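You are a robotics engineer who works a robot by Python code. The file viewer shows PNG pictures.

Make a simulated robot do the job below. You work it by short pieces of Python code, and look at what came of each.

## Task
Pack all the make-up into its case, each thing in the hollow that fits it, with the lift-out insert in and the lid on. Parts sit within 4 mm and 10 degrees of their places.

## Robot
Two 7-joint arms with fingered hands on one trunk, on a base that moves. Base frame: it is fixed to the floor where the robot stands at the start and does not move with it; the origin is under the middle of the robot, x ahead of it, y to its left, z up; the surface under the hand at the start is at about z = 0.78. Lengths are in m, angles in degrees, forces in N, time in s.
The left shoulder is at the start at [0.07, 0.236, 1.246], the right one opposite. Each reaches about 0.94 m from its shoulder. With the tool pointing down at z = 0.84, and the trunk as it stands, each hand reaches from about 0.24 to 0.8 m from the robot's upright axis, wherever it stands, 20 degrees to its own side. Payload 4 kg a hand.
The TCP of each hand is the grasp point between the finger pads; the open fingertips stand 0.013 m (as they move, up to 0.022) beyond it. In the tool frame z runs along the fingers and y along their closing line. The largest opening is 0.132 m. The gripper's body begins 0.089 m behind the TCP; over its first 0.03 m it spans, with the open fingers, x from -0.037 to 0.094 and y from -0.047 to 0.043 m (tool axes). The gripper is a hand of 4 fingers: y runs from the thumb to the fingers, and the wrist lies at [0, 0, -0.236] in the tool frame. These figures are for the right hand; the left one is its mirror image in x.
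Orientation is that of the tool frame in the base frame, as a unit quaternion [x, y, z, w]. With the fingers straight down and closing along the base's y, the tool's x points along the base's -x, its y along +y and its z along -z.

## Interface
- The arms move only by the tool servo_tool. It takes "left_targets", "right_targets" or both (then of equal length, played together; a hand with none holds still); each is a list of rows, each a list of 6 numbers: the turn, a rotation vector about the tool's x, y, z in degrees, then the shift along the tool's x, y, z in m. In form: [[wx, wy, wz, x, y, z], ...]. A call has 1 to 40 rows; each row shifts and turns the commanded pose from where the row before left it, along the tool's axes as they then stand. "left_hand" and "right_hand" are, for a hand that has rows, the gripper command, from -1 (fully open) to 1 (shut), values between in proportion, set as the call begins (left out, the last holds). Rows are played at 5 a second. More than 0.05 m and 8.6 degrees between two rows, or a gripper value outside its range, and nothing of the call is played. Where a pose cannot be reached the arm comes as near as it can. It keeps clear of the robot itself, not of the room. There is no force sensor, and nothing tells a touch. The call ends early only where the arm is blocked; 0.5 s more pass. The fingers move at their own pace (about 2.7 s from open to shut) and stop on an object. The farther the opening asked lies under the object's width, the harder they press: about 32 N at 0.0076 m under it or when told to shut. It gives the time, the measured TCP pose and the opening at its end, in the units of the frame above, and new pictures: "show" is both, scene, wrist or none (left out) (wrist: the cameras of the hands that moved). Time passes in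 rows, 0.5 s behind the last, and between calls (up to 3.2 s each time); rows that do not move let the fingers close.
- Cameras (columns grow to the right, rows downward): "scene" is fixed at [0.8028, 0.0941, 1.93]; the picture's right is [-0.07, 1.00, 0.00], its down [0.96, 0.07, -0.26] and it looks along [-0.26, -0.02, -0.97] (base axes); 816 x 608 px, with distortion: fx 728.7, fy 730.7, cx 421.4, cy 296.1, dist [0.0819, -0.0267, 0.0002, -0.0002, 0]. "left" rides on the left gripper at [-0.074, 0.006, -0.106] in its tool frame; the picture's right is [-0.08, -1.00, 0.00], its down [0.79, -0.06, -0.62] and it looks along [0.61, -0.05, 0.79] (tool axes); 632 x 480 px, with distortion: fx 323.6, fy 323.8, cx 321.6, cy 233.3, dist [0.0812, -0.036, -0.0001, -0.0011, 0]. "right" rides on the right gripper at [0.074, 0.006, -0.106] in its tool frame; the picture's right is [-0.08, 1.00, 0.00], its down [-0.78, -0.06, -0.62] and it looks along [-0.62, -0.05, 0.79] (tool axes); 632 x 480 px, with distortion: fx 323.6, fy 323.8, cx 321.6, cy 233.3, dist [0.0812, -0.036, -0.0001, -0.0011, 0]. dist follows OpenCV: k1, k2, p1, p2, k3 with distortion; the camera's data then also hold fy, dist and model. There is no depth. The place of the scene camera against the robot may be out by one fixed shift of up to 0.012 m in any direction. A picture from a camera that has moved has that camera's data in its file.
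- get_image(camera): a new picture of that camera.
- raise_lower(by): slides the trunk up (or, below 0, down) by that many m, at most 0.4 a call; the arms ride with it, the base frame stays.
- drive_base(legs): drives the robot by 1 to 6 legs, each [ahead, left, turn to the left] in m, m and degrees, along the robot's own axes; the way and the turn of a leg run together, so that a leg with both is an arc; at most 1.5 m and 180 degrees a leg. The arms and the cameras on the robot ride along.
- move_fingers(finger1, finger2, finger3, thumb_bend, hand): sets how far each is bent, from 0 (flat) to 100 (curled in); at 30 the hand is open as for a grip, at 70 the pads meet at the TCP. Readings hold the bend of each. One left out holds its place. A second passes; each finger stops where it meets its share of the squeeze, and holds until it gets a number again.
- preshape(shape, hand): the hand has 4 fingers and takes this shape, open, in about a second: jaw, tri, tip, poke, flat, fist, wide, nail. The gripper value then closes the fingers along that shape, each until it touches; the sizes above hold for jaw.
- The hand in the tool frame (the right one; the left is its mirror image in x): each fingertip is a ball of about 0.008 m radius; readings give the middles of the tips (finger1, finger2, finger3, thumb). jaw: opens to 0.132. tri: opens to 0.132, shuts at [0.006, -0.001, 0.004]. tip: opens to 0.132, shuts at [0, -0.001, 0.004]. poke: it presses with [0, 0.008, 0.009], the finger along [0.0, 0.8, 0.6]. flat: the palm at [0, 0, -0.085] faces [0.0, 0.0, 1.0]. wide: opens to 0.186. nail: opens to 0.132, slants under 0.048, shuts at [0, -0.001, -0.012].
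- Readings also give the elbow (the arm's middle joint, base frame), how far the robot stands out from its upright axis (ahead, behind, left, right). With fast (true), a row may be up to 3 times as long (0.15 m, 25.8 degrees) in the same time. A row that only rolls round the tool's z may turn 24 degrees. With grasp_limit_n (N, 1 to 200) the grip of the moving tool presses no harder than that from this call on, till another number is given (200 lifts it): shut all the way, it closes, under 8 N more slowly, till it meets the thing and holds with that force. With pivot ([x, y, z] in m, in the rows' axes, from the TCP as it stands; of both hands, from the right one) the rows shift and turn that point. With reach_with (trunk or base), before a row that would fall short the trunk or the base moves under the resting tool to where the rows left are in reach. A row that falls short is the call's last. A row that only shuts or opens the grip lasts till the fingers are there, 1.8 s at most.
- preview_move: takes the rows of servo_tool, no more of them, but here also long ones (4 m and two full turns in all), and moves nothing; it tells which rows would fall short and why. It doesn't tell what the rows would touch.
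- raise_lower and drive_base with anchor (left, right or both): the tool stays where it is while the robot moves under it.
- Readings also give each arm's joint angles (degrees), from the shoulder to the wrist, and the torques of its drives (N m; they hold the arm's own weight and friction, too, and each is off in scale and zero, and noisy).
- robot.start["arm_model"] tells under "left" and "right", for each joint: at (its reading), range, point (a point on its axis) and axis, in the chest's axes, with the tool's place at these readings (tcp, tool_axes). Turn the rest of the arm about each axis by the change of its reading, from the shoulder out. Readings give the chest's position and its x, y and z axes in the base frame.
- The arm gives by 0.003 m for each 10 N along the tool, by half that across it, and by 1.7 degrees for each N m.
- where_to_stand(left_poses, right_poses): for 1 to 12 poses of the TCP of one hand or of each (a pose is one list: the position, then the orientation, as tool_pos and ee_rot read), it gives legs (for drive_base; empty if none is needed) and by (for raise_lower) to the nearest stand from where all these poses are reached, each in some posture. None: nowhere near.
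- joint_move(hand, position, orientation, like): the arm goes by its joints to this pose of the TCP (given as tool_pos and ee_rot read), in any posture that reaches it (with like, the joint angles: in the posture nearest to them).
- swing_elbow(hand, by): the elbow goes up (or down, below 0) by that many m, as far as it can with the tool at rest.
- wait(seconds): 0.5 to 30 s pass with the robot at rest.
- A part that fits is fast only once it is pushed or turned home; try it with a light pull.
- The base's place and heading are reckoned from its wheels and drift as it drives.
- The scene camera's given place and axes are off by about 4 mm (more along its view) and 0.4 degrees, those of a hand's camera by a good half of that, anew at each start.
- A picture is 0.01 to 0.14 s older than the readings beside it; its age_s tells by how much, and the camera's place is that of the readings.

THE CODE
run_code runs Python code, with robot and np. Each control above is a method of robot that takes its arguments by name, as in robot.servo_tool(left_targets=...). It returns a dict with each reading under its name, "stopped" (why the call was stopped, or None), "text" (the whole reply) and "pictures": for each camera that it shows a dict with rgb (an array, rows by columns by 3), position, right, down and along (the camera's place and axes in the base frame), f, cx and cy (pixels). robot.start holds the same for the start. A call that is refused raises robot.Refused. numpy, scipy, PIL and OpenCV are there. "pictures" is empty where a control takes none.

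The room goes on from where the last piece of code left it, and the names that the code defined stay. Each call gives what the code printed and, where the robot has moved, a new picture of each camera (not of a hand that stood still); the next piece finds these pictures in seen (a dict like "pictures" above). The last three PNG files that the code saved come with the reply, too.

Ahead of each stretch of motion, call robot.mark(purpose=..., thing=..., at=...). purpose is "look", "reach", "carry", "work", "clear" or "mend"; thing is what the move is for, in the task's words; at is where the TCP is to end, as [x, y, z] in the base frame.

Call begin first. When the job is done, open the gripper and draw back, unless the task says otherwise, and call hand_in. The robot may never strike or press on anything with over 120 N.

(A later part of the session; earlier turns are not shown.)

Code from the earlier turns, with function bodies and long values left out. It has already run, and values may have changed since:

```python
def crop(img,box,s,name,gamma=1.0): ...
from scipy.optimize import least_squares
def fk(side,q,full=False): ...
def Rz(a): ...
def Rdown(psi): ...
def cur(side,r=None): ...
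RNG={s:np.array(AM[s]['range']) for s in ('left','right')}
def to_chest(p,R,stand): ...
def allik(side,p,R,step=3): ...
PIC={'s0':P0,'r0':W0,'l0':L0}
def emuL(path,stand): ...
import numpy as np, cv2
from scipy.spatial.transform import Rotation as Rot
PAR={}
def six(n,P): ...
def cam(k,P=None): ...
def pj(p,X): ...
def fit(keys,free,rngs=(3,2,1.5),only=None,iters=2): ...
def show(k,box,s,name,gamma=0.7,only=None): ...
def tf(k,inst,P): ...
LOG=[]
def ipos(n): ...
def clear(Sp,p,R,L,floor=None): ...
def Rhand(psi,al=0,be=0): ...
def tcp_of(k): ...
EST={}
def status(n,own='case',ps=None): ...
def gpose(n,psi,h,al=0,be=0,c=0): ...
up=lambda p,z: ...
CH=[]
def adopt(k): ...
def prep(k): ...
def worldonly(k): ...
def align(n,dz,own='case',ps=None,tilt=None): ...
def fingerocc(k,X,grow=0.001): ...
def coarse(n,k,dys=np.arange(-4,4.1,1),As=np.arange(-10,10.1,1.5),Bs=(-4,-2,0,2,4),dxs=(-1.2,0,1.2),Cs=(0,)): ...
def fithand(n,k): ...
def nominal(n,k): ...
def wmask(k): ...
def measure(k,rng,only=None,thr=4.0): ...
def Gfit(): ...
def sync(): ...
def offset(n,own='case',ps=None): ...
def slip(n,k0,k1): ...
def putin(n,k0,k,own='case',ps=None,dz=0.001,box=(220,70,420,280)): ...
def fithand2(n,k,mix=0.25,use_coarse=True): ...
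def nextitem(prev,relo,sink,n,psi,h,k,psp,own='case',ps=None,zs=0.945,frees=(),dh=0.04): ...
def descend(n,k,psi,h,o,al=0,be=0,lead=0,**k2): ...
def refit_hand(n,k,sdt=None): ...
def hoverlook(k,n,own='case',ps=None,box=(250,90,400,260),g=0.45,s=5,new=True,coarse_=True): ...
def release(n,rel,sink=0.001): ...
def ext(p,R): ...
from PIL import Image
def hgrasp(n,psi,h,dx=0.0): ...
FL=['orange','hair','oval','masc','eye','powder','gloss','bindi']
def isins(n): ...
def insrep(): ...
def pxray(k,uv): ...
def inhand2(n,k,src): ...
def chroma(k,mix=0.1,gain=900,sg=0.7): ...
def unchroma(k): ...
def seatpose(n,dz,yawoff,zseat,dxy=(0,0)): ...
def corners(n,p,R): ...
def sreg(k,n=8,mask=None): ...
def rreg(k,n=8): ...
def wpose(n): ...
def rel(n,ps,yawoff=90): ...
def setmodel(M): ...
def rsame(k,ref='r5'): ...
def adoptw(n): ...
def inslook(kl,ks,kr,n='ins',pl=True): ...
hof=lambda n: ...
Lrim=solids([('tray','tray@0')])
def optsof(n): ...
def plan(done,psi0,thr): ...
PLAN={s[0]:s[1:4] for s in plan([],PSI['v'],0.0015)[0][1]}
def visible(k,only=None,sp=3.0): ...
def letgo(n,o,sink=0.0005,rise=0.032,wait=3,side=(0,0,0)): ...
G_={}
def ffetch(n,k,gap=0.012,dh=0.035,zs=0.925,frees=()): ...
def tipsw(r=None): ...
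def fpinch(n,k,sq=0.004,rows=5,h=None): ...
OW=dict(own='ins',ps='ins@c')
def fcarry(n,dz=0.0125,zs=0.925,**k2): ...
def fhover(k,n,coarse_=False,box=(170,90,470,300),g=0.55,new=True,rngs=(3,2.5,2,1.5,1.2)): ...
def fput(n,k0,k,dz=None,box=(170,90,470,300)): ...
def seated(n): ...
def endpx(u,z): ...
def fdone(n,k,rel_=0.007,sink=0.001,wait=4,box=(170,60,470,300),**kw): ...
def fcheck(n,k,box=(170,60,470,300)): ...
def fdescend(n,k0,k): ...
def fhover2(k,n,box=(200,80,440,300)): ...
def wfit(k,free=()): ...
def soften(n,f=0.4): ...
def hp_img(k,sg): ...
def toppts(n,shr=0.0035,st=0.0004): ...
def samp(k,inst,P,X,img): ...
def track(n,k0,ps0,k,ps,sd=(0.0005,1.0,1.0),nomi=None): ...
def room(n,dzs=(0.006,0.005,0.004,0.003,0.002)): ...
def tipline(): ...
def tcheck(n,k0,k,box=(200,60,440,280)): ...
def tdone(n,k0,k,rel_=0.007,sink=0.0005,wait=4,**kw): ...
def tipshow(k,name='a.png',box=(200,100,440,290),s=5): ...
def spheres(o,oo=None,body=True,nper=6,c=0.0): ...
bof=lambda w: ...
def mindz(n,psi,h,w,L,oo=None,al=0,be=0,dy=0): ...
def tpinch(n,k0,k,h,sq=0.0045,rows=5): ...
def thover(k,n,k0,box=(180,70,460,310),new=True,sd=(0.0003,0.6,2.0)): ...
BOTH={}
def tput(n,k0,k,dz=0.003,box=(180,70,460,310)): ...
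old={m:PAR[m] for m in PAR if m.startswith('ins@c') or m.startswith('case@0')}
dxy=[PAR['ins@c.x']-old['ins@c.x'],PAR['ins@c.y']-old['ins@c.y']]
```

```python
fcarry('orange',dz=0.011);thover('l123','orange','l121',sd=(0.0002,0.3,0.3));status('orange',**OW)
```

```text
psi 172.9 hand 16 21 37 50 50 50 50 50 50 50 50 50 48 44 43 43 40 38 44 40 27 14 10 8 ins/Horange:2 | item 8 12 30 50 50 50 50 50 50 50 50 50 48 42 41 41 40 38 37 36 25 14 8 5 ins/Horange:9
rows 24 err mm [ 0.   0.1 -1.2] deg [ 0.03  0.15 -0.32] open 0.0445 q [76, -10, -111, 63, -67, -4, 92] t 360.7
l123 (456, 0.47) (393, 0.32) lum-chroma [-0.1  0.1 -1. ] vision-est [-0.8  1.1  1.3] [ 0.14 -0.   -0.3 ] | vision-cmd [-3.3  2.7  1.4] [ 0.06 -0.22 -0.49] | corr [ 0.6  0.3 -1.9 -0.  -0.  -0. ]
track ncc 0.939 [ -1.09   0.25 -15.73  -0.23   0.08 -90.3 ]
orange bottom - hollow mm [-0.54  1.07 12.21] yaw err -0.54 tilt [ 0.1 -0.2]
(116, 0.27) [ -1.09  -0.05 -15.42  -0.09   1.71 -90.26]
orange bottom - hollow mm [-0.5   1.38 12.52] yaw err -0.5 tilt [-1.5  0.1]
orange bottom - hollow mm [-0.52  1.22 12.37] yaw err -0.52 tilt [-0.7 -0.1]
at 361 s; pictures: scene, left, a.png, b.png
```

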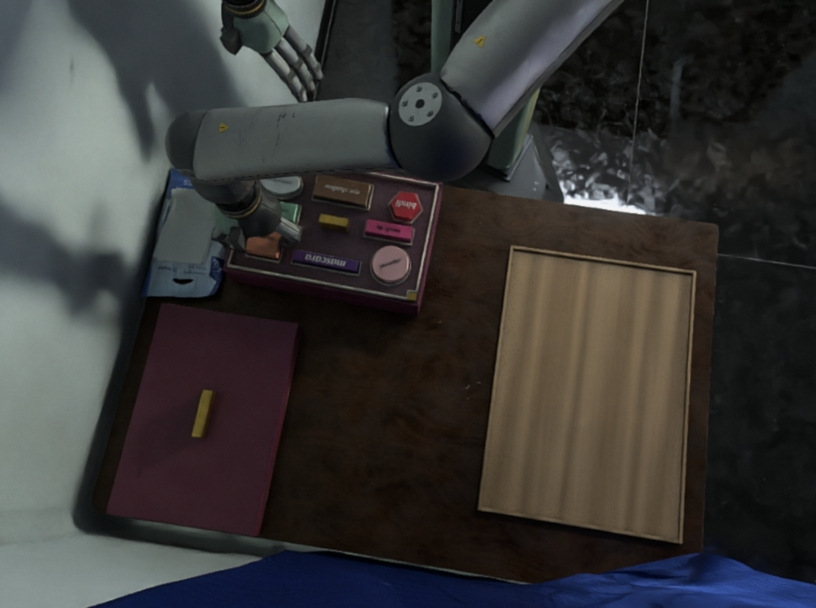

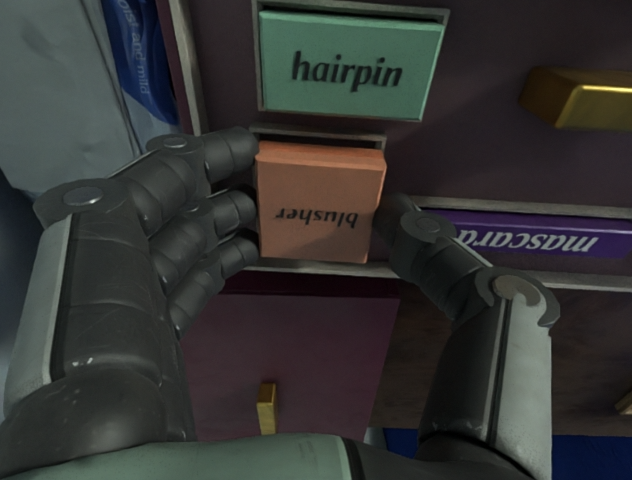

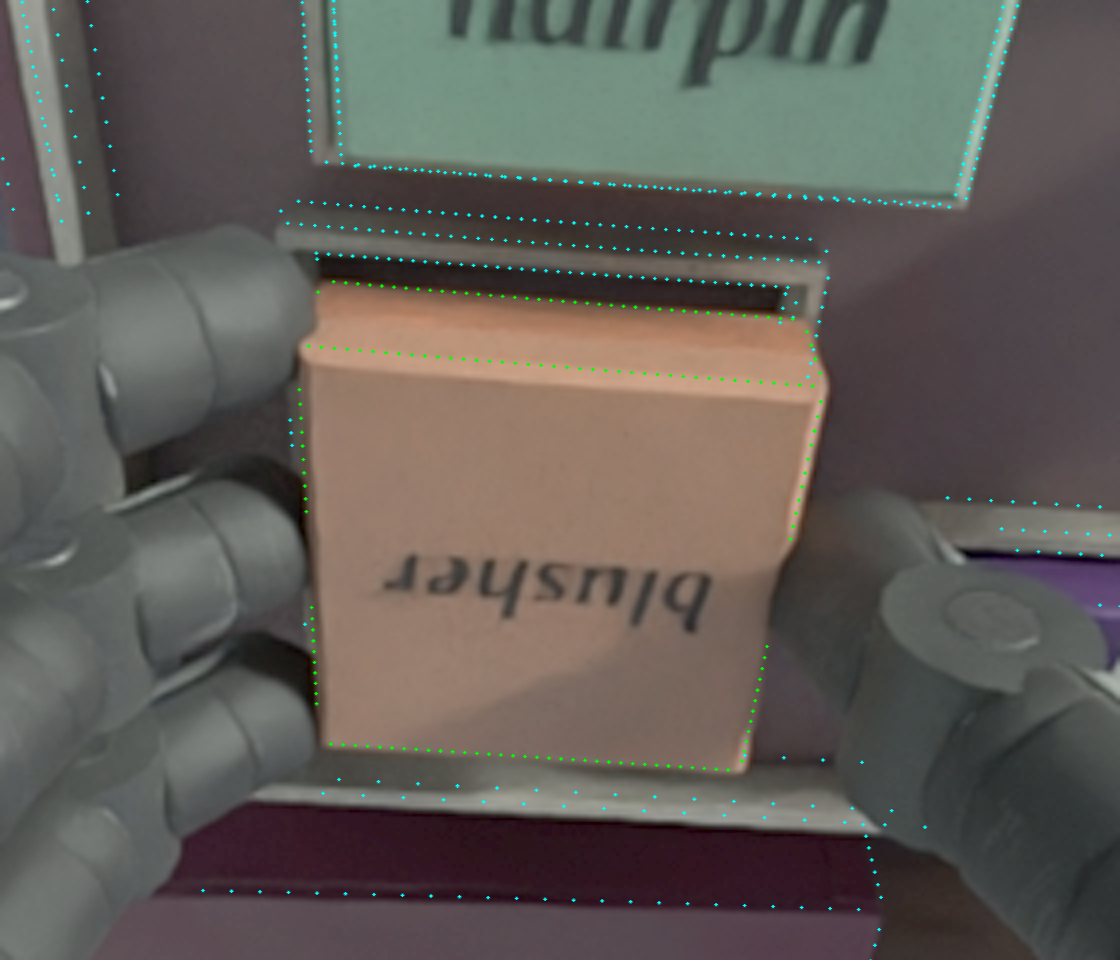

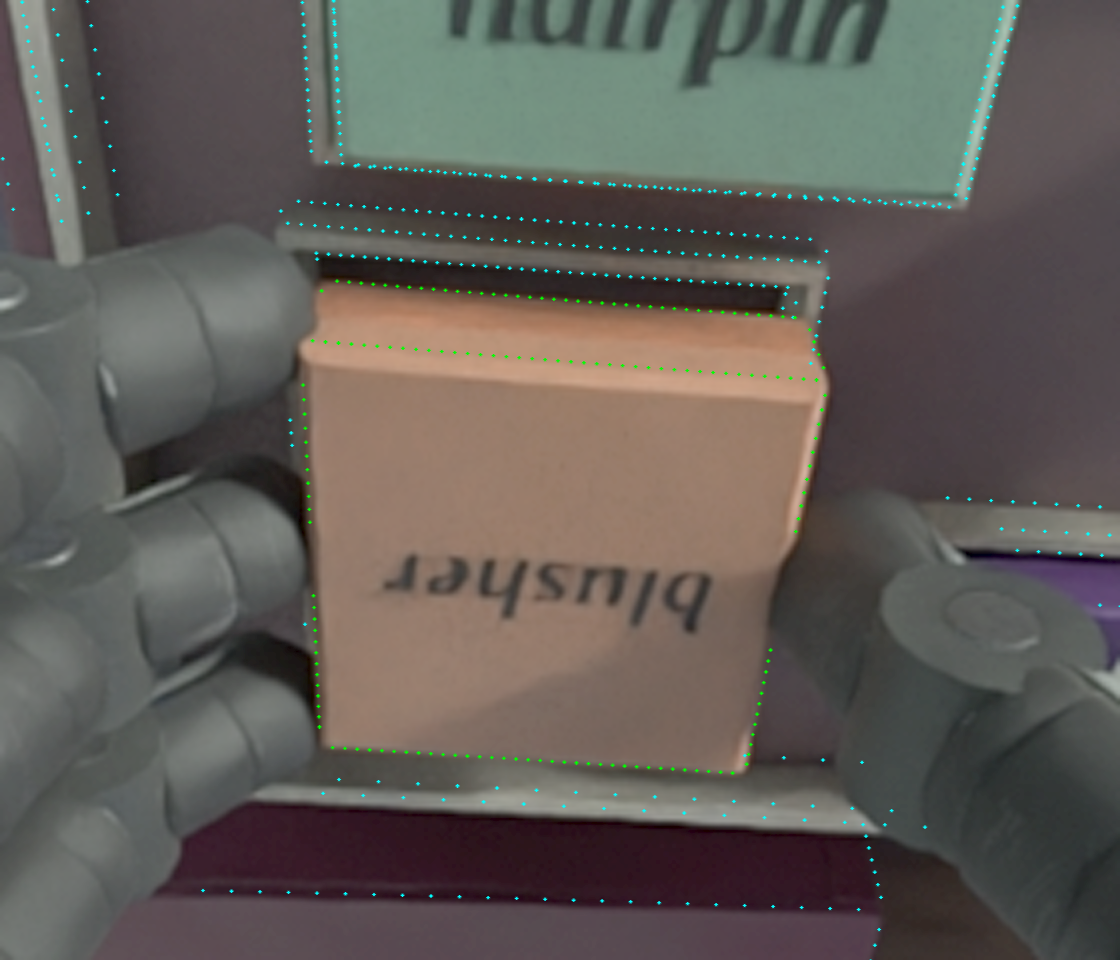

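```python
soften('orange',0.25);align('orange',0.0083,tilt=(-0.2,0.4),**OW);thover('l124','orange','l121',sd=(0.0002,0.3,0.3));status('orange',**OW)
o=offset('orange',**OW)
if np.hypot(*o[:2])<0.001:soften('orange',0.3);Image.open('a.png').save('b.png');tput('orange','l121','l125',dz=0.0032)
```

```text
rows 3 err mm [ 0.7 -2.  -1.4] deg [ 0.06 -0.07  0.26] open 0.0445 q [76, -10, -111, 62, -67, -4, 92] t 361.9
l124 (426, 0.47) (366, 0.29) lum-chroma [-0.   0.1 -1. ] vision-est [ 1.1  0.2 -0.1] [ 0.18 -0.17  0.34] | vision-cmd [-2.   2.6  1.4] [ 0.24 -0.39 -0.15] | corr [-0.  -0.7 -1.9 -0.   0.   0. ]
track ncc 0.933 [ -1.07   0.25 -15.72  -0.26   0.01 -90.36]
orange bottom - hollow mm [1.09 0.15 8.08] yaw err 0.26 tilt [ 0.2 -0.3]
(124, 0.3) [ -0.92  -0.07 -15.39  -0.3    2.79 -90.57]
orange bottom - hollow mm [0.97 0.49 8.41] yaw err 0.05 tilt [-2.6 -0. ]
orange bottom - hollow mm [1.03 0.32 8.25] yaw err 0.16 tilt [-1.2 -0.1]
at 362 s; pictures: scene, left, a.png, b.png
```

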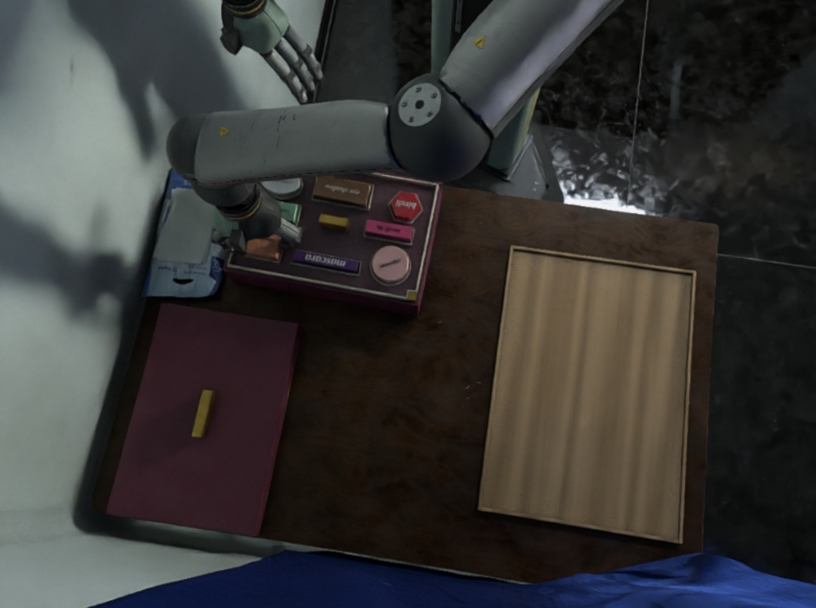

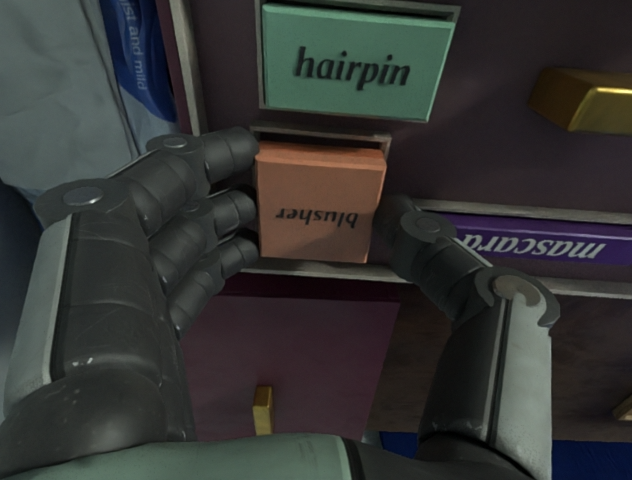

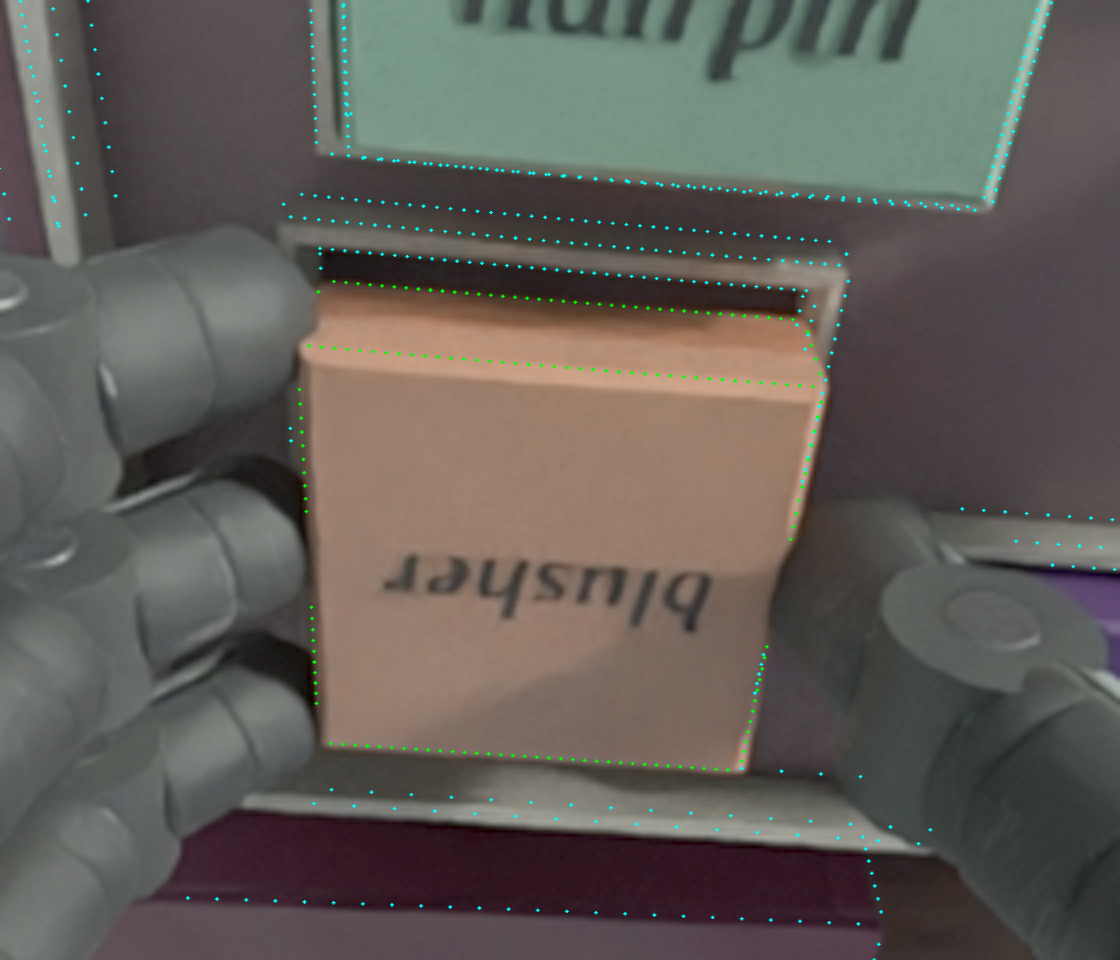

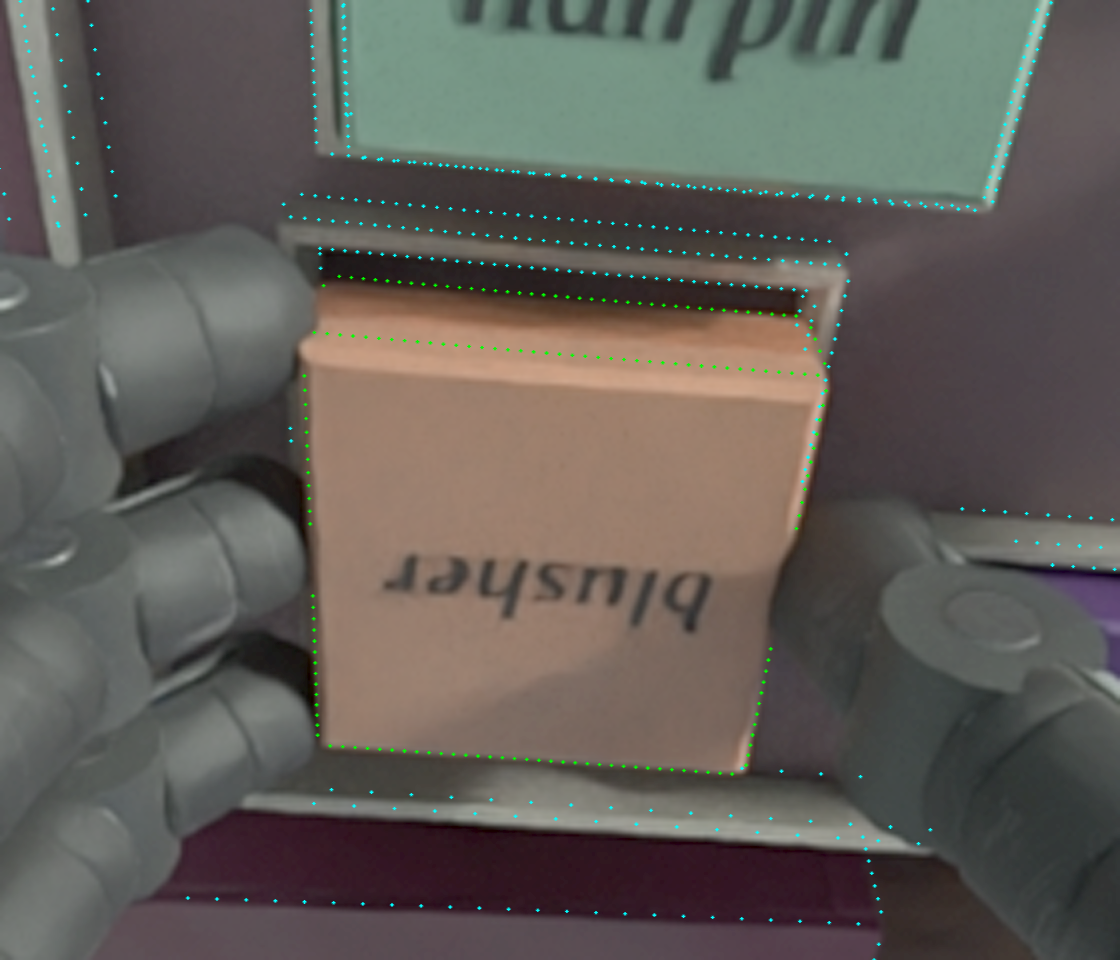

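```python
for s_,v in zip('xyzabc',BOTH['orange'][0]):PAR['orange@h.'+s_]=v
soften('orange',0.25);tput('orange','l121','l125',dz=0.0032)
```

```text
rows 4 err mm [-0.2 -1.7 -0.1] deg [-0.13  0.1   0.18] open 0.0445 q [75, -10, -111, 61, -67, -4, 92] t 362.9
l125 (350, 0.62) (378, 0.4) lum-chroma [-0.1  0.2 -0.5] vision-est [-1.3 -2.3  0.9] [-0.06 -0.02  0.21] | vision-cmd [-3.5  0.3  2.3] [ 0.18 -0.41  0.06] | corr [-0.3 -0.8 -0.5 -0.   0.  -0. ]
track ncc 0.937 [ -1.09   0.22 -15.8   -0.36  -0.07 -90.31]
moved in hand [-0.  -0.  -0.1 -0.1 -0.1  0. ]
orange bottom - hollow mm [-1.24 -2.26  4.02] yaw err 0.26 tilt [ 0.3 -0.3]
at 363 s; pictures: scene, left, a.png
```

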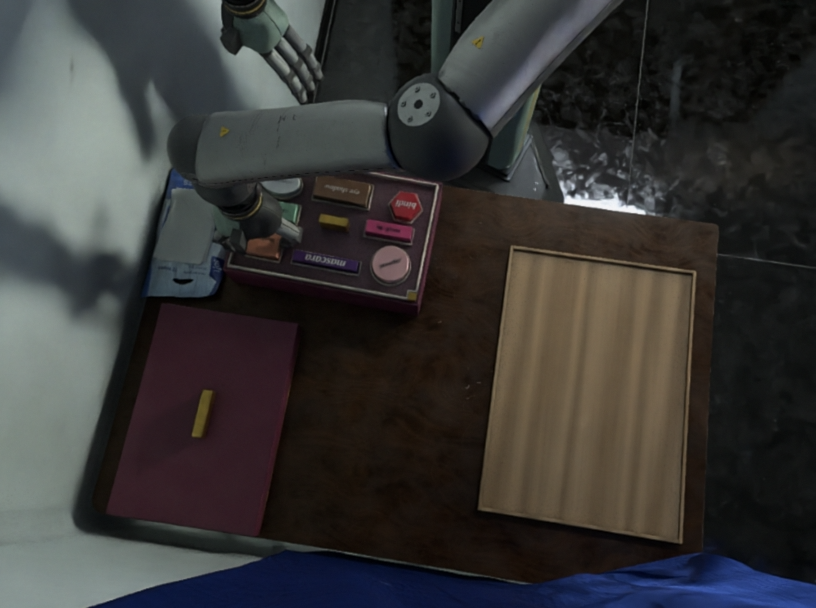

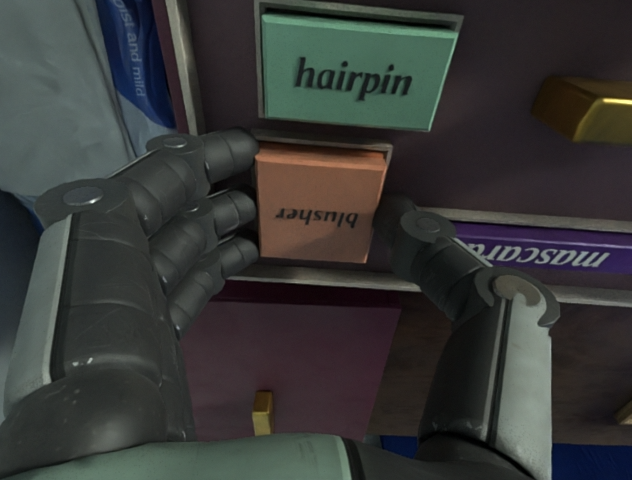

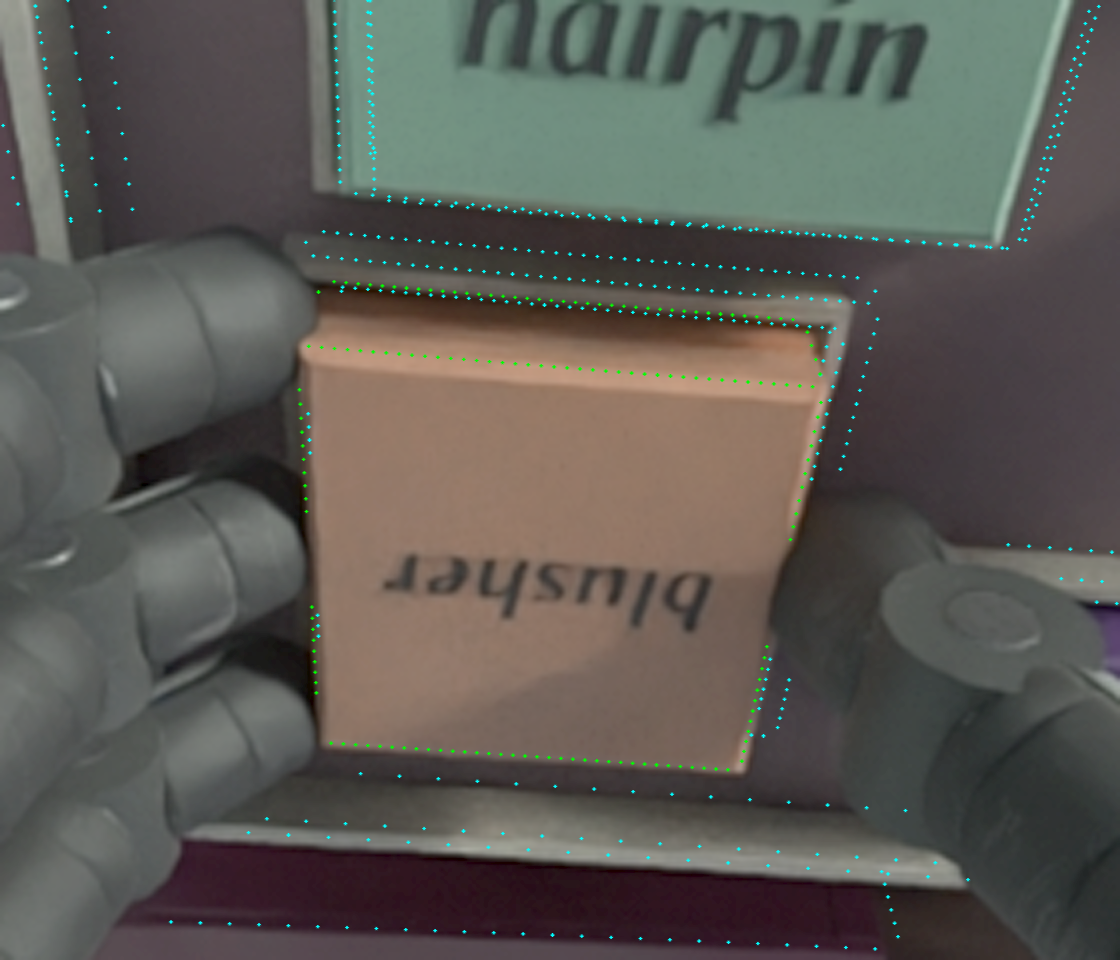

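```python
def refit_from_est(k):
    q=PIC[k]['est'][0];f=lambda x:(PAR.update({k+'.'+s_:v for s_,v in zip('xyz',x)}),tcp_of(k)[0]-q)[1]*1e3
    s=least_squares(f,six(k,PAR)[:3],x_scale=1e-3);f(s.x);print(fit([k],lambda m:m.startswith(k+'.'),rngs=(2,1.5,1.2),only=['ins@c'])[1:]);adopt(k)
refit_from_est('l125');status('orange',**OW);show('l125',(180,70,460,310),4,'a.png',0.6)
assert np.hypot(*offset('orange',**OW)[:2])<0.0017
tdone('orange','l121','l126',rel_=0.006,sink=0.0005)
```

```text
(313, 0.38)
vision-est [-0.2  0.2  0.2] [-0.04 -0.02  0.26] | vision-cmd [-2.5  2.8  1.5] [ 0.2  -0.41  0.12] | corr [ 2.1 -0.5  0.6 -0.  -0.   0. ]
orange bottom - hollow mm [-0.17  0.21  3.3 ] yaw err 0.31 tilt [ 0.3 -0.4]
rows 8 err mm [-0.6 -1.6 -1.4] deg [-0.2   0.13 -0.08] open 0.0529 q [78, -9, -108, 66, -70, -4, 94] t 365.7
[0.0357, 0.0351, 0.0345, -0.0363]
l126 (569, 0.44) (503, 0.37) lum-chroma [-0.1  0.3 -1.3] vision-est [ 0.1 -0.1  0.4] [-0.08  0.02  0.02] | vision-cmd [-2.6  2.6  1.9] [ 0.11 -0.39  0.13] | corr [ 1.3 -0.   0.1 -0.  -0.  -0. ]
track ncc 0.935 [ 448.89 -181.92  853.96    0.09    2.3    82.84]
orange rel. hollow mm [-1.4 -0.3  1.1] tilt [0.1 2.3] yaw 0.0
track ncc 0.933 [ 450.05 -181.98  852.83    0.      0.     82.82]
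as seated [-0.2 -0.4  0. ]
at 366 s; pictures: scene, left, a.png, b.png
```

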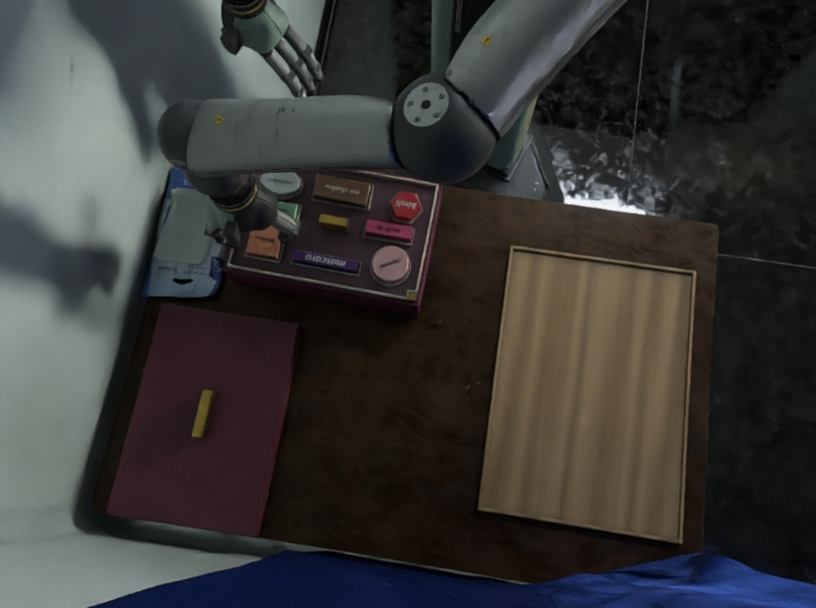

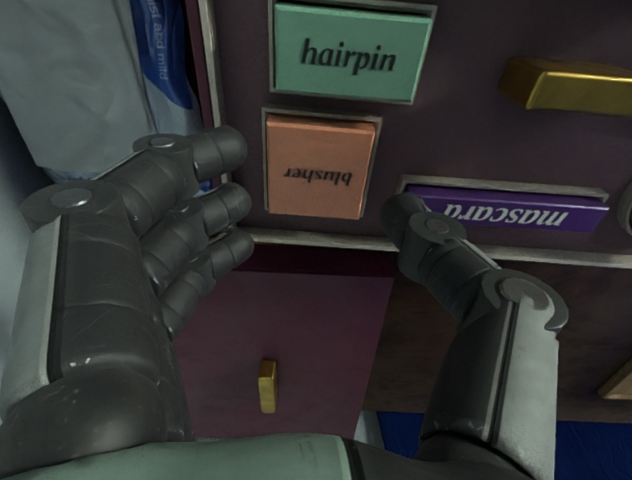

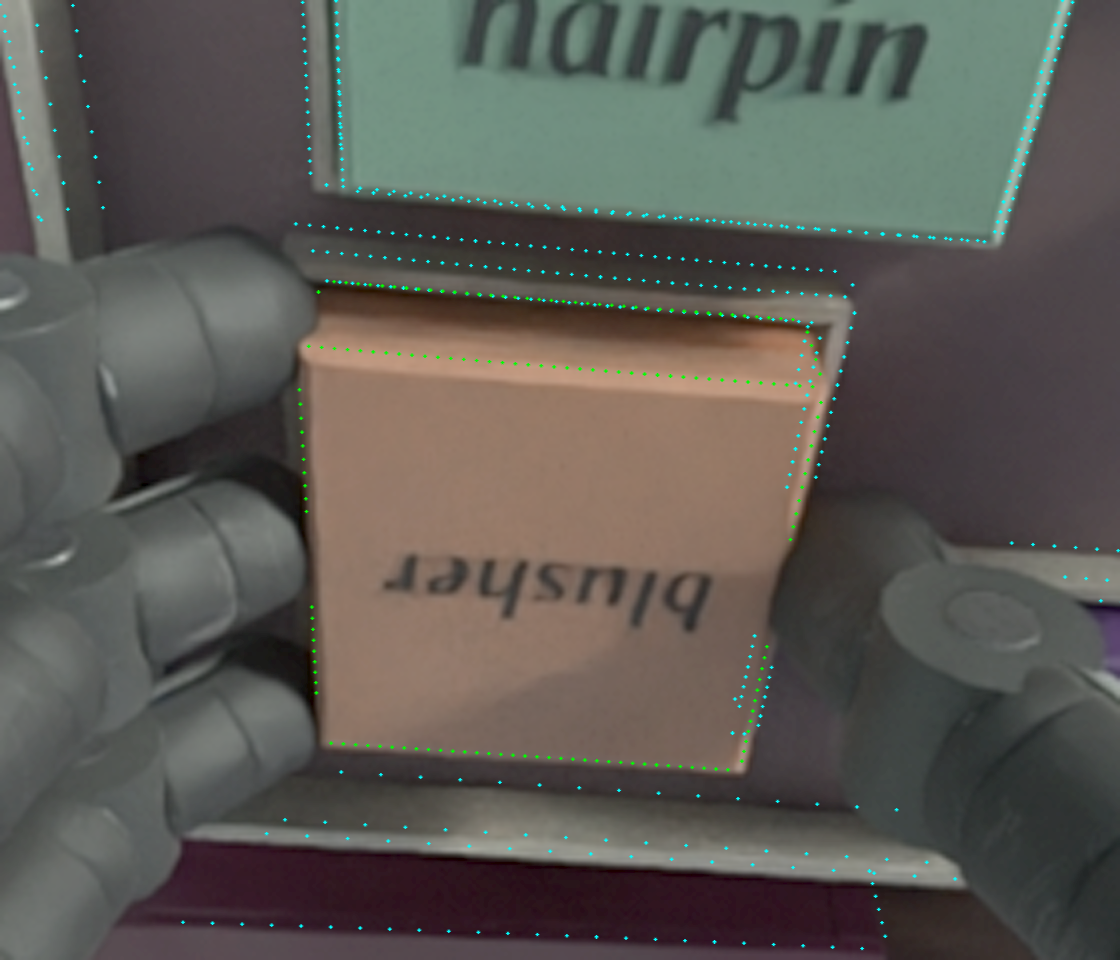

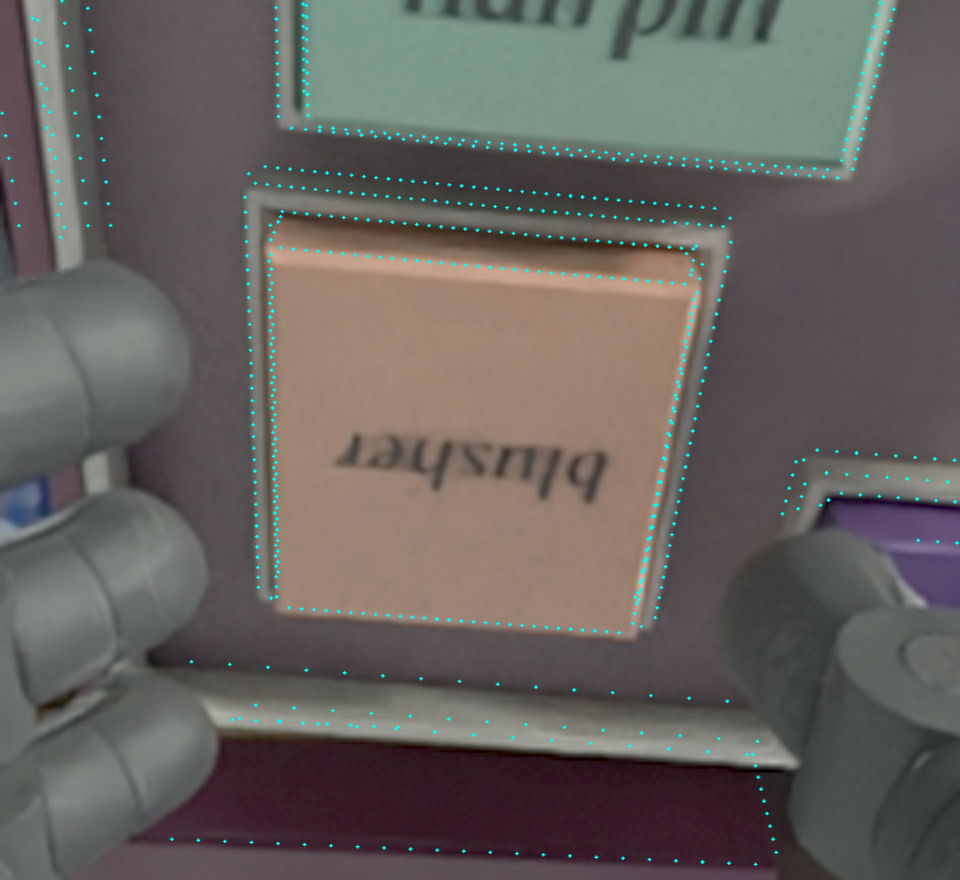

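```python
r=LOG[-1];print({k:v for k,v in r.items() if k not in('text','pictures')})
pg,Rg=hgrasp('lid',PAR['lid@0.c'],0.05)
pc=np.array([PAR['case@0.x'],PAR['case@0.y'],pg[2]+0.063])
P_=lambda p,psi:[float(x) for x in np.r_[p,Rot.from_matrix(Rhand(psi)).as_quat()]]
print(robot.where_to_stand(left_poses=[P_(pg,-5.3),P_(up(pg,0.97),-5.3),P_(up(pc,0.97),82.75),P_(pc,82.75)])['text'])
crop(PIC['l65']['rgb'],(500,90,632,400),4,'a.png',0.45);crop(PIC['l72']['rgb'],(460,140,632,400),4,'b.png',0.45)
```

```text
{'stopped': None, 'time': 365.7, 'left_tool_pos': [0.4485, -0.1826, 0.902], 'left_ee_rot': [0.998, -0.058, -0.003, 0.002], 'left_opening': 0.0529, 'left_shape': 'jaw', 'left_bend': [54.0, 54.0, 54.0, 54.0], 'left_fingertips': [[-0.0225, 0.0357, 0.0048], [0.0003, 0.0351, 0.0056], [0.0228, 0.0345, 0.0049], [-0.0001, -0.0363, 0.0043]], 'left_joint angles': [78.0, -8.7, -108.4, 65.7, -69.9, -4.0, 93.9], 'left_joint torques': [20.97, -2.43, 8.77, -0.02, -0.08, -0.05, -0.06], 'left_elbow': [0.4794, 0.0798, 1.3138], 'right_tool_pos': [0.1795, -0.1965, 0.9145], 'right_ee_rot': [0.229, 0.973, 0.003, 0.0], 'right_opening': 0.1317, 'right_shape': 'jaw', 'right_bend': [30.0, 30.0, 30.0, 30.0], 'right_fingertips': [[0.0231, 0.0735, 0.005], [-0.0004, 0.0745, 0.0049], [-0.0225, 0.0739, 0.0046], [0.0, -0.0751, 0.004]], 'right_joint angles': [-36.5, 1.9, -2.8, 140.2, 0.5, -103.6, -85.7], 'right_joint torques': [-0.33, 0.05, 0.59, 5.3, -0.13, -0.23, -0.06], 'right_elbow': [-0.1548, -0.0653, 1.0937], "left joints allow a turn about the tool's z of": [290.0, -90.0], 'trunk travel left (down, up)': [-0.874, 0.066], 'robot x, y, heading': [0.0491, 0.1152, -24.9], 'stands out': [0.544, 0.288, 0.3, 0.313], 'chest position': [0.0539, 0.11, 1.3952], 'chest axes': [[0.9069, -0.4213, -0.0021], [0.4213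, 0.9069, 0.001], [0.0015, -0.0018, 1.0]]}
legs: [[0.075, 0.075, 0.0], [0.0, 0.0, -30.0]]
by: -0.2
at 366 s; pictures: scene, a.png, b.png
```

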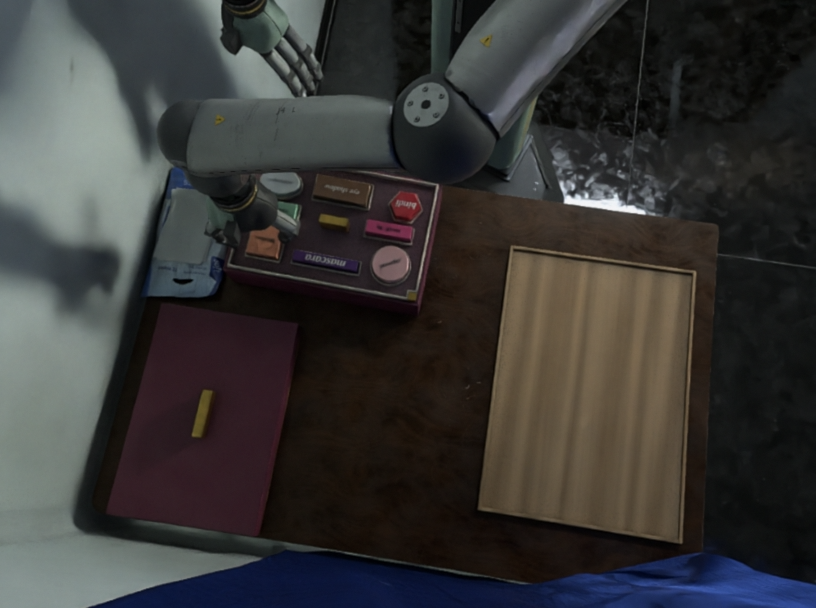

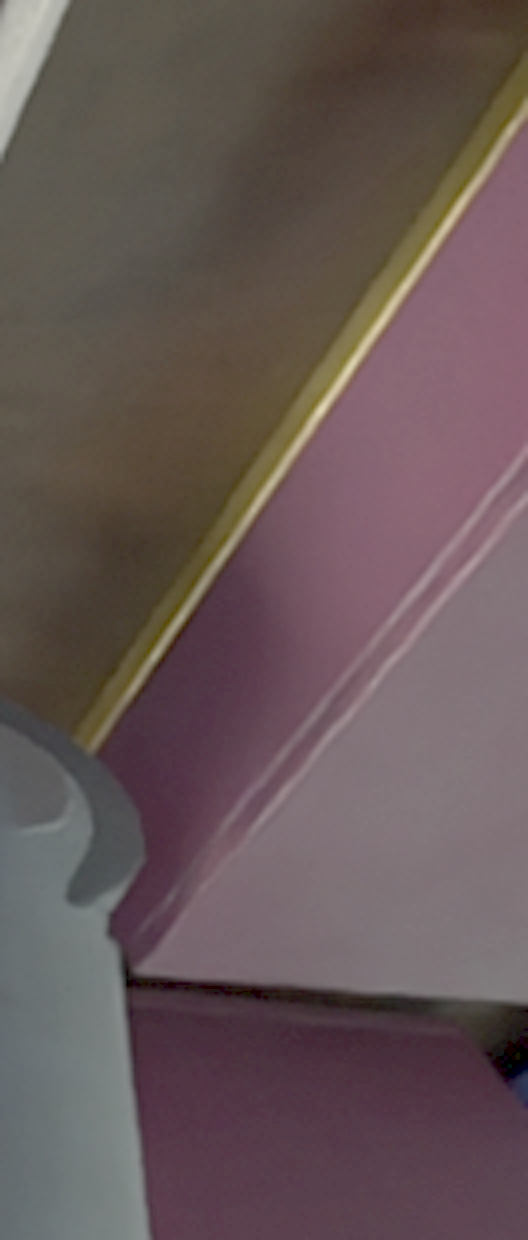

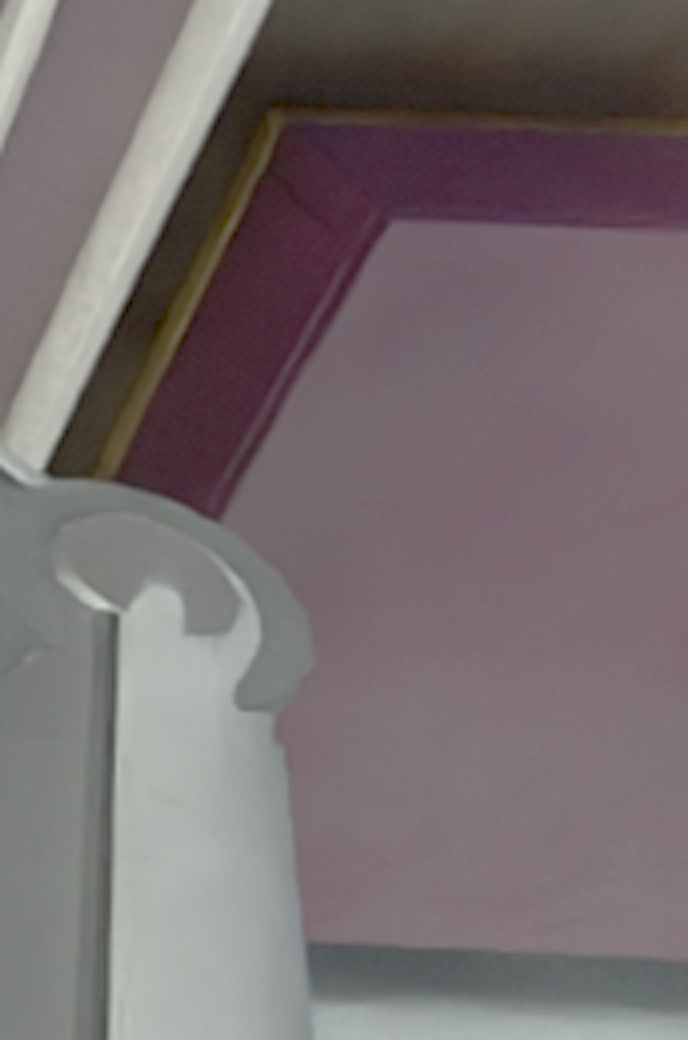

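```python
print({s:RNG[s].tolist() for s in('left',)})
here=EST['p'].copy();hv=up(pg,0.885)
path=[(here,173),(up(here,0.93),150),((up(here,0.93)+up(pg,0.93))/2,80),(hv,-5.3),(pg,-5.3),(up(pg,0.965),-5.3),((up(pg,0.965)+up(pc,0.965))/2,40),(up(pc,0.965),82.75),(pc,82.75)]
path2=[(here,173),(up(here,0.93),173),(hv,174.7),(pg,174.7),(up(pg,0.965),174.7),((up(pg,0.965)+up(pc,0.965))/2,130),(up(pc,0.965),82.75),(pc,82.75)]
for h in(-35,-40,-45,-50,-55):
    for dz in(0.1,0.05,0,-0.05,-0.1):
        st=(0.0491,0.1152,h,dz);m=[]
        for p,psi in(path2[3],path2[4],path2[6],path2[7]):
            o=allik('left',*to_chest(p,Rdown(psi),st),step=6);o=[x for x in o if x[1][0]>20 and x[1][2]<-60]
            m.append(round(max([x[0] for x in o])) if o else None)
        print(h,dz,m,'|',emuL(path2,st) if all(v is not None for v in m) else '')
```

```text
{'left': [[-66.0, 170.0], [-23.0, 147.0], [-147.0, 147.0], [2.0, 144.0], [-84.0, 84.0], [-115.0, 115.0], [-172.0, 172.0]]}
-35 0.1 [None, None, 24, 24] | 
-35 0.05 [None, None, 24, 24] | 
-35 0 [None, None, 24, 24] | 
-35 -0.05 [None, None, 23, 24] | 
-35 -0.1 [None, None, 24, 23] | 
-40 0.1 [None, None, 24, 24] | 
-40 0.05 [None, None, 21, 24] | 
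-40 0 [None, None, 19, 22] | 
-40 -0.05 [None, None, 19, 20] | 
-40 -0.1 [None, None, 20, 19] | 
-45 0.1 [None, None, 20, 24] | 
-45 0.05 [None, None, 17, 21] | 
-45 0 [None, None, 15, 18] | 
-45 -0.05 [None, None, 15, 16] | 
-45 -0.1 [None, None, 16, 15] | 
-50 0.1 [None, 13, 17, 22] | 
-50 0.05 [3, 12, 13, 18] | every row is in reach
-50 0 [13, 11, 11, 14] | every row is in reach
-50 -0.05 [12, 6, 11, 12] | every row is in reach
-50 -0.1 [12, None, 12, 11] | 
-55 0.1 [10, 18, 13, 19] | every row is in reach
-55 0.05 [18, 13, 9, 14] | every row is in reach
-55 0 [18, 12, 7, 10] | every row is in reach
-55 -0.05 [16, 8, 6, 7] | every row is in reach
-55 -0.1 [12, 6, 7, 6] | every row is in reach
at 366 s; pictures: scene
```

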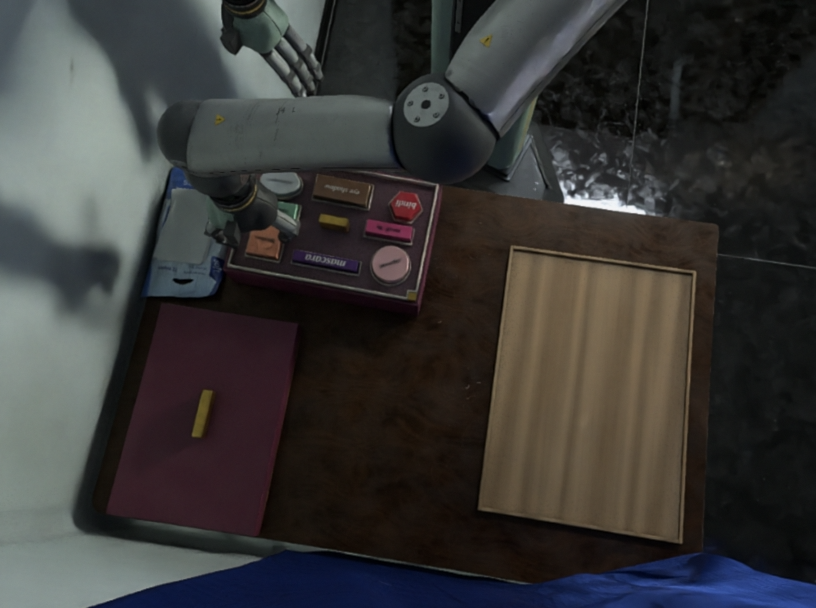

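```python
pr_,Rr_=cur('right');SR=spheres(0.132);SR[:,0]*=-1;WR=pr_+SR[:,:3]@Rr_.T
WR=np.vstack([WR,[LOG[-1]['right_elbow']]]);rr_=np.r_[SR[:,3],0.07]
def rclear(st):
    x,y,h,dz=st;W=(WR-[0.0491,0.1152,0])@Rz(h+24.9).T+[x,y,dz-0.15]
    wall=(W[:,1]-rr_-(-0.335-0.085*(W[:,0]-0.07))).min();return round(wall,3),round((W[:,0]+rr_).max(),3),round((W[:,2]-rr_).min(),3)
out=[]
for x in(0.049,0.08,0.11):
  for y in(0.14,0.115,0.085):
    for h in(-35,-42,-50,-57):
      for dz in(0.15,0.1,0.05):
        st=(x,y,h,dz);m=[]
        for p,psi in(path2[3],path2[4],path2[6],path2[7]):
            o=allik('left',*to_chest(p,Rdown(psi),st),step=6);o=[v for v in o if v[1][0]>20 and v[1][2]<-60]
            m.append(round(max([v[0] for v in o])) if o else -99)
            if m[-1]<0:break
        if min(m)>=12:out.append((st,m,rclear(st)))
for o in out:print(o)
```

```text
((0.049, 0.14, -57, 0.05), [13, 12, 12, 16], (np.float64(0.075), np.float64(0.077), np.float64(0.801)))
((0.049, 0.085, -57, 0.15), [22, 19, 12, 20], (np.float64(0.02), np.float64(0.077), np.float64(0.901)))
((0.08, 0.14, -57, 0.1), [22, 18, 13, 19], (np.float64(0.078), np.float64(0.108), np.float64(0.851)))
((0.08, 0.115, -57, 0.15), [21, 19, 14, 22], (np.float64(0.053), np.float64(0.108), np.float64(0.901)))
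((0.08, 0.085, -42, 0.05), [12, 15, 12, 17], (np.float64(0.019), np.float64(0.188), np.float64(0.801)))
((0.08, 0.085, -50, 0.15), [16, 19, 14, 22], (np.float64(0.021), np.float64(0.146), np.float64(0.901)))
((0.11, 0.14, -50, 0.05), [18, 16, 14, 18], (np.float64(0.078), np.float64(0.176), np.float64(0.801)))
((0.11, 0.14, -57, 0.15), [20, 19, 17, 24], (np.float64(0.08), np.float64(0.138), np.float64(0.901)))
((0.11, 0.14, -57, 0.1), [24, 18, 12, 18], (np.float64(0.08), np.float64(0.138), np.float64(0.851)))
((0.11, 0.115, -50, 0.1), [24, 18, 13, 19], (np.float64(0.053), np.float64(0.176), np.float64(0.851)))
((0.11, 0.115, -57, 0.15), [25, 21, 12, 20], (np.float64(0.055), np.float64(0.138), np.float64(0.901)))
((0.11, 0.085, -42, 0.1), [19, 18, 13, 19], (np.float64(0.022), np.float64(0.218), np.float64(0.851)))
((0.11, 0.085, -50, 0.15), [24, 21, 13, 20], (np.float64(0.023), np.float64(0.176), np.float64(0.901)))
at 366 s; pictures: none, as the robot has not moved
```

```python
def armpic(st,p,psi,q5t=-66):
    o=allik('left',*to_chest(p,Rdown(psi),st),step=3);o=[v for v in o if v[1][0]>20 and v[1][2]<-60];v=min(o,key=lambda v:abs(v[1][4]-q5t))
    T,Rt,pts=fk('left',v[1],True);W=np.vstack([pts,T])@Rz(st[2]).T+[st[0],st[1],1.2449+st[3]];return v[1],W
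c=cam('s11',PAR);ims=[]
for st,p in(((0.0491,0.1152,-24.9,0.15),up(pc,0.915)),((0.08,0.115,-57,0.15),up(pc,0.915)),((0.11,0.14,-57,0.15),up(pc,0.915)),((0.07,0.10,-55,0.15),up(pc,0.915))):
    q,W=armpic(st,p,82.75);print(st,q.round(),W[3].round(3),rclear(st));im=(255*(PIC['s11']['rgb']/255)**0.6).astype(np.uint8).copy();ov=im.copy()
    for a,b,r0,r1 in((W[0],W[3],0.055,0.055),(W[3],W[5],0.042,0.038),(W[5],W[7]+[0,0,0.06],0.035,0.035)):
        for t in np.linspace(0,1,15):
            X=a*(1-t)+b*t;uv=pj(c,X[None])[0];d=np.linalg.norm(X-[0.8028,0.0941,1.93]);cv2.circle(ov,(int(uv[0]),int(uv[1])),int(729*(r0*(1-t)+r1*t)/d),(200,200,255),-1)
    im=cv2.addWeighted(im,0.4,ov,0.6,0);tc,Rc=tf(None,('case','case@0'),PAR)
    cv2.polylines(im,[pj(c,np.array([tc+Rc@[0.1075*u,0.1575*v,0.115] for u,v in((1,1),(1,-1),(-1,-1),(-1,1))])).astype(np.int32)],True,(255,255,0),1);ims.append(im[40:380,150:600])
Image.fromarray(np.vstack([np.hstack(ims[:2]),np.hstack(ims[2:])])).save('a.png')
for z in(0.25,0.35):print([pxray('s11',np.array(uv))[0][:2]+pxray('s11',np.array(uv))[1][:2]*(z-0.78) for uv in((428,135),(512,178),(532,135))])
```

```text
(0.0491, 0.1152, -24.9, 0.15) [  84.    5. -114.   96.  -66.   -8.   18.] [0.521 0.154 1.348] (np.float64(0.068), np.float64(0.244), np.float64(0.901))
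(0.08, 0.115, -57, 0.15) [  82.   40. -117.  124.  -66.  -22.   40.] [0.633 0.061 1.343] (np.float64(0.053), np.float64(0.108), np.float64(0.901))
(0.11, 0.14, -57, 0.15) [  83.   32. -117.  121.  -66.  -21.   46.] [0.643 0.043 1.344] (np.float64(0.08), np.float64(0.138), np.float64(0.901))
(0.07, 0.1, -55, 0.15) [  82.   41. -117.  124.  -66.  -22.   37.] [0.627 0.071 1.343] (np.float64(0.037), np.float64(0.109), np.float64(0.901))
Traceback (most recent call last):
  File "code180", line 13, in <module>
    for z in(0.25,0.35):print([pxray('s11',np.array(uv))[0][:2]+pxray('s11',np.array(uv))[1][:2]*(z-0.78) for uv in((428,135),(512,178),(532,135))])
                               ~~~~~^^^^^^^^^^^^^^^^^^^^
  File "code104", line 8, in pxray
    p=tcp_of(k)[0];a=on(0.78,p[:2]);b=on(0.83,p[:2]);return a,(b-a)/0.05
      ~~~~~~^^^
KeyError: 's11.x'
at 366 s; pictures: a.png
```

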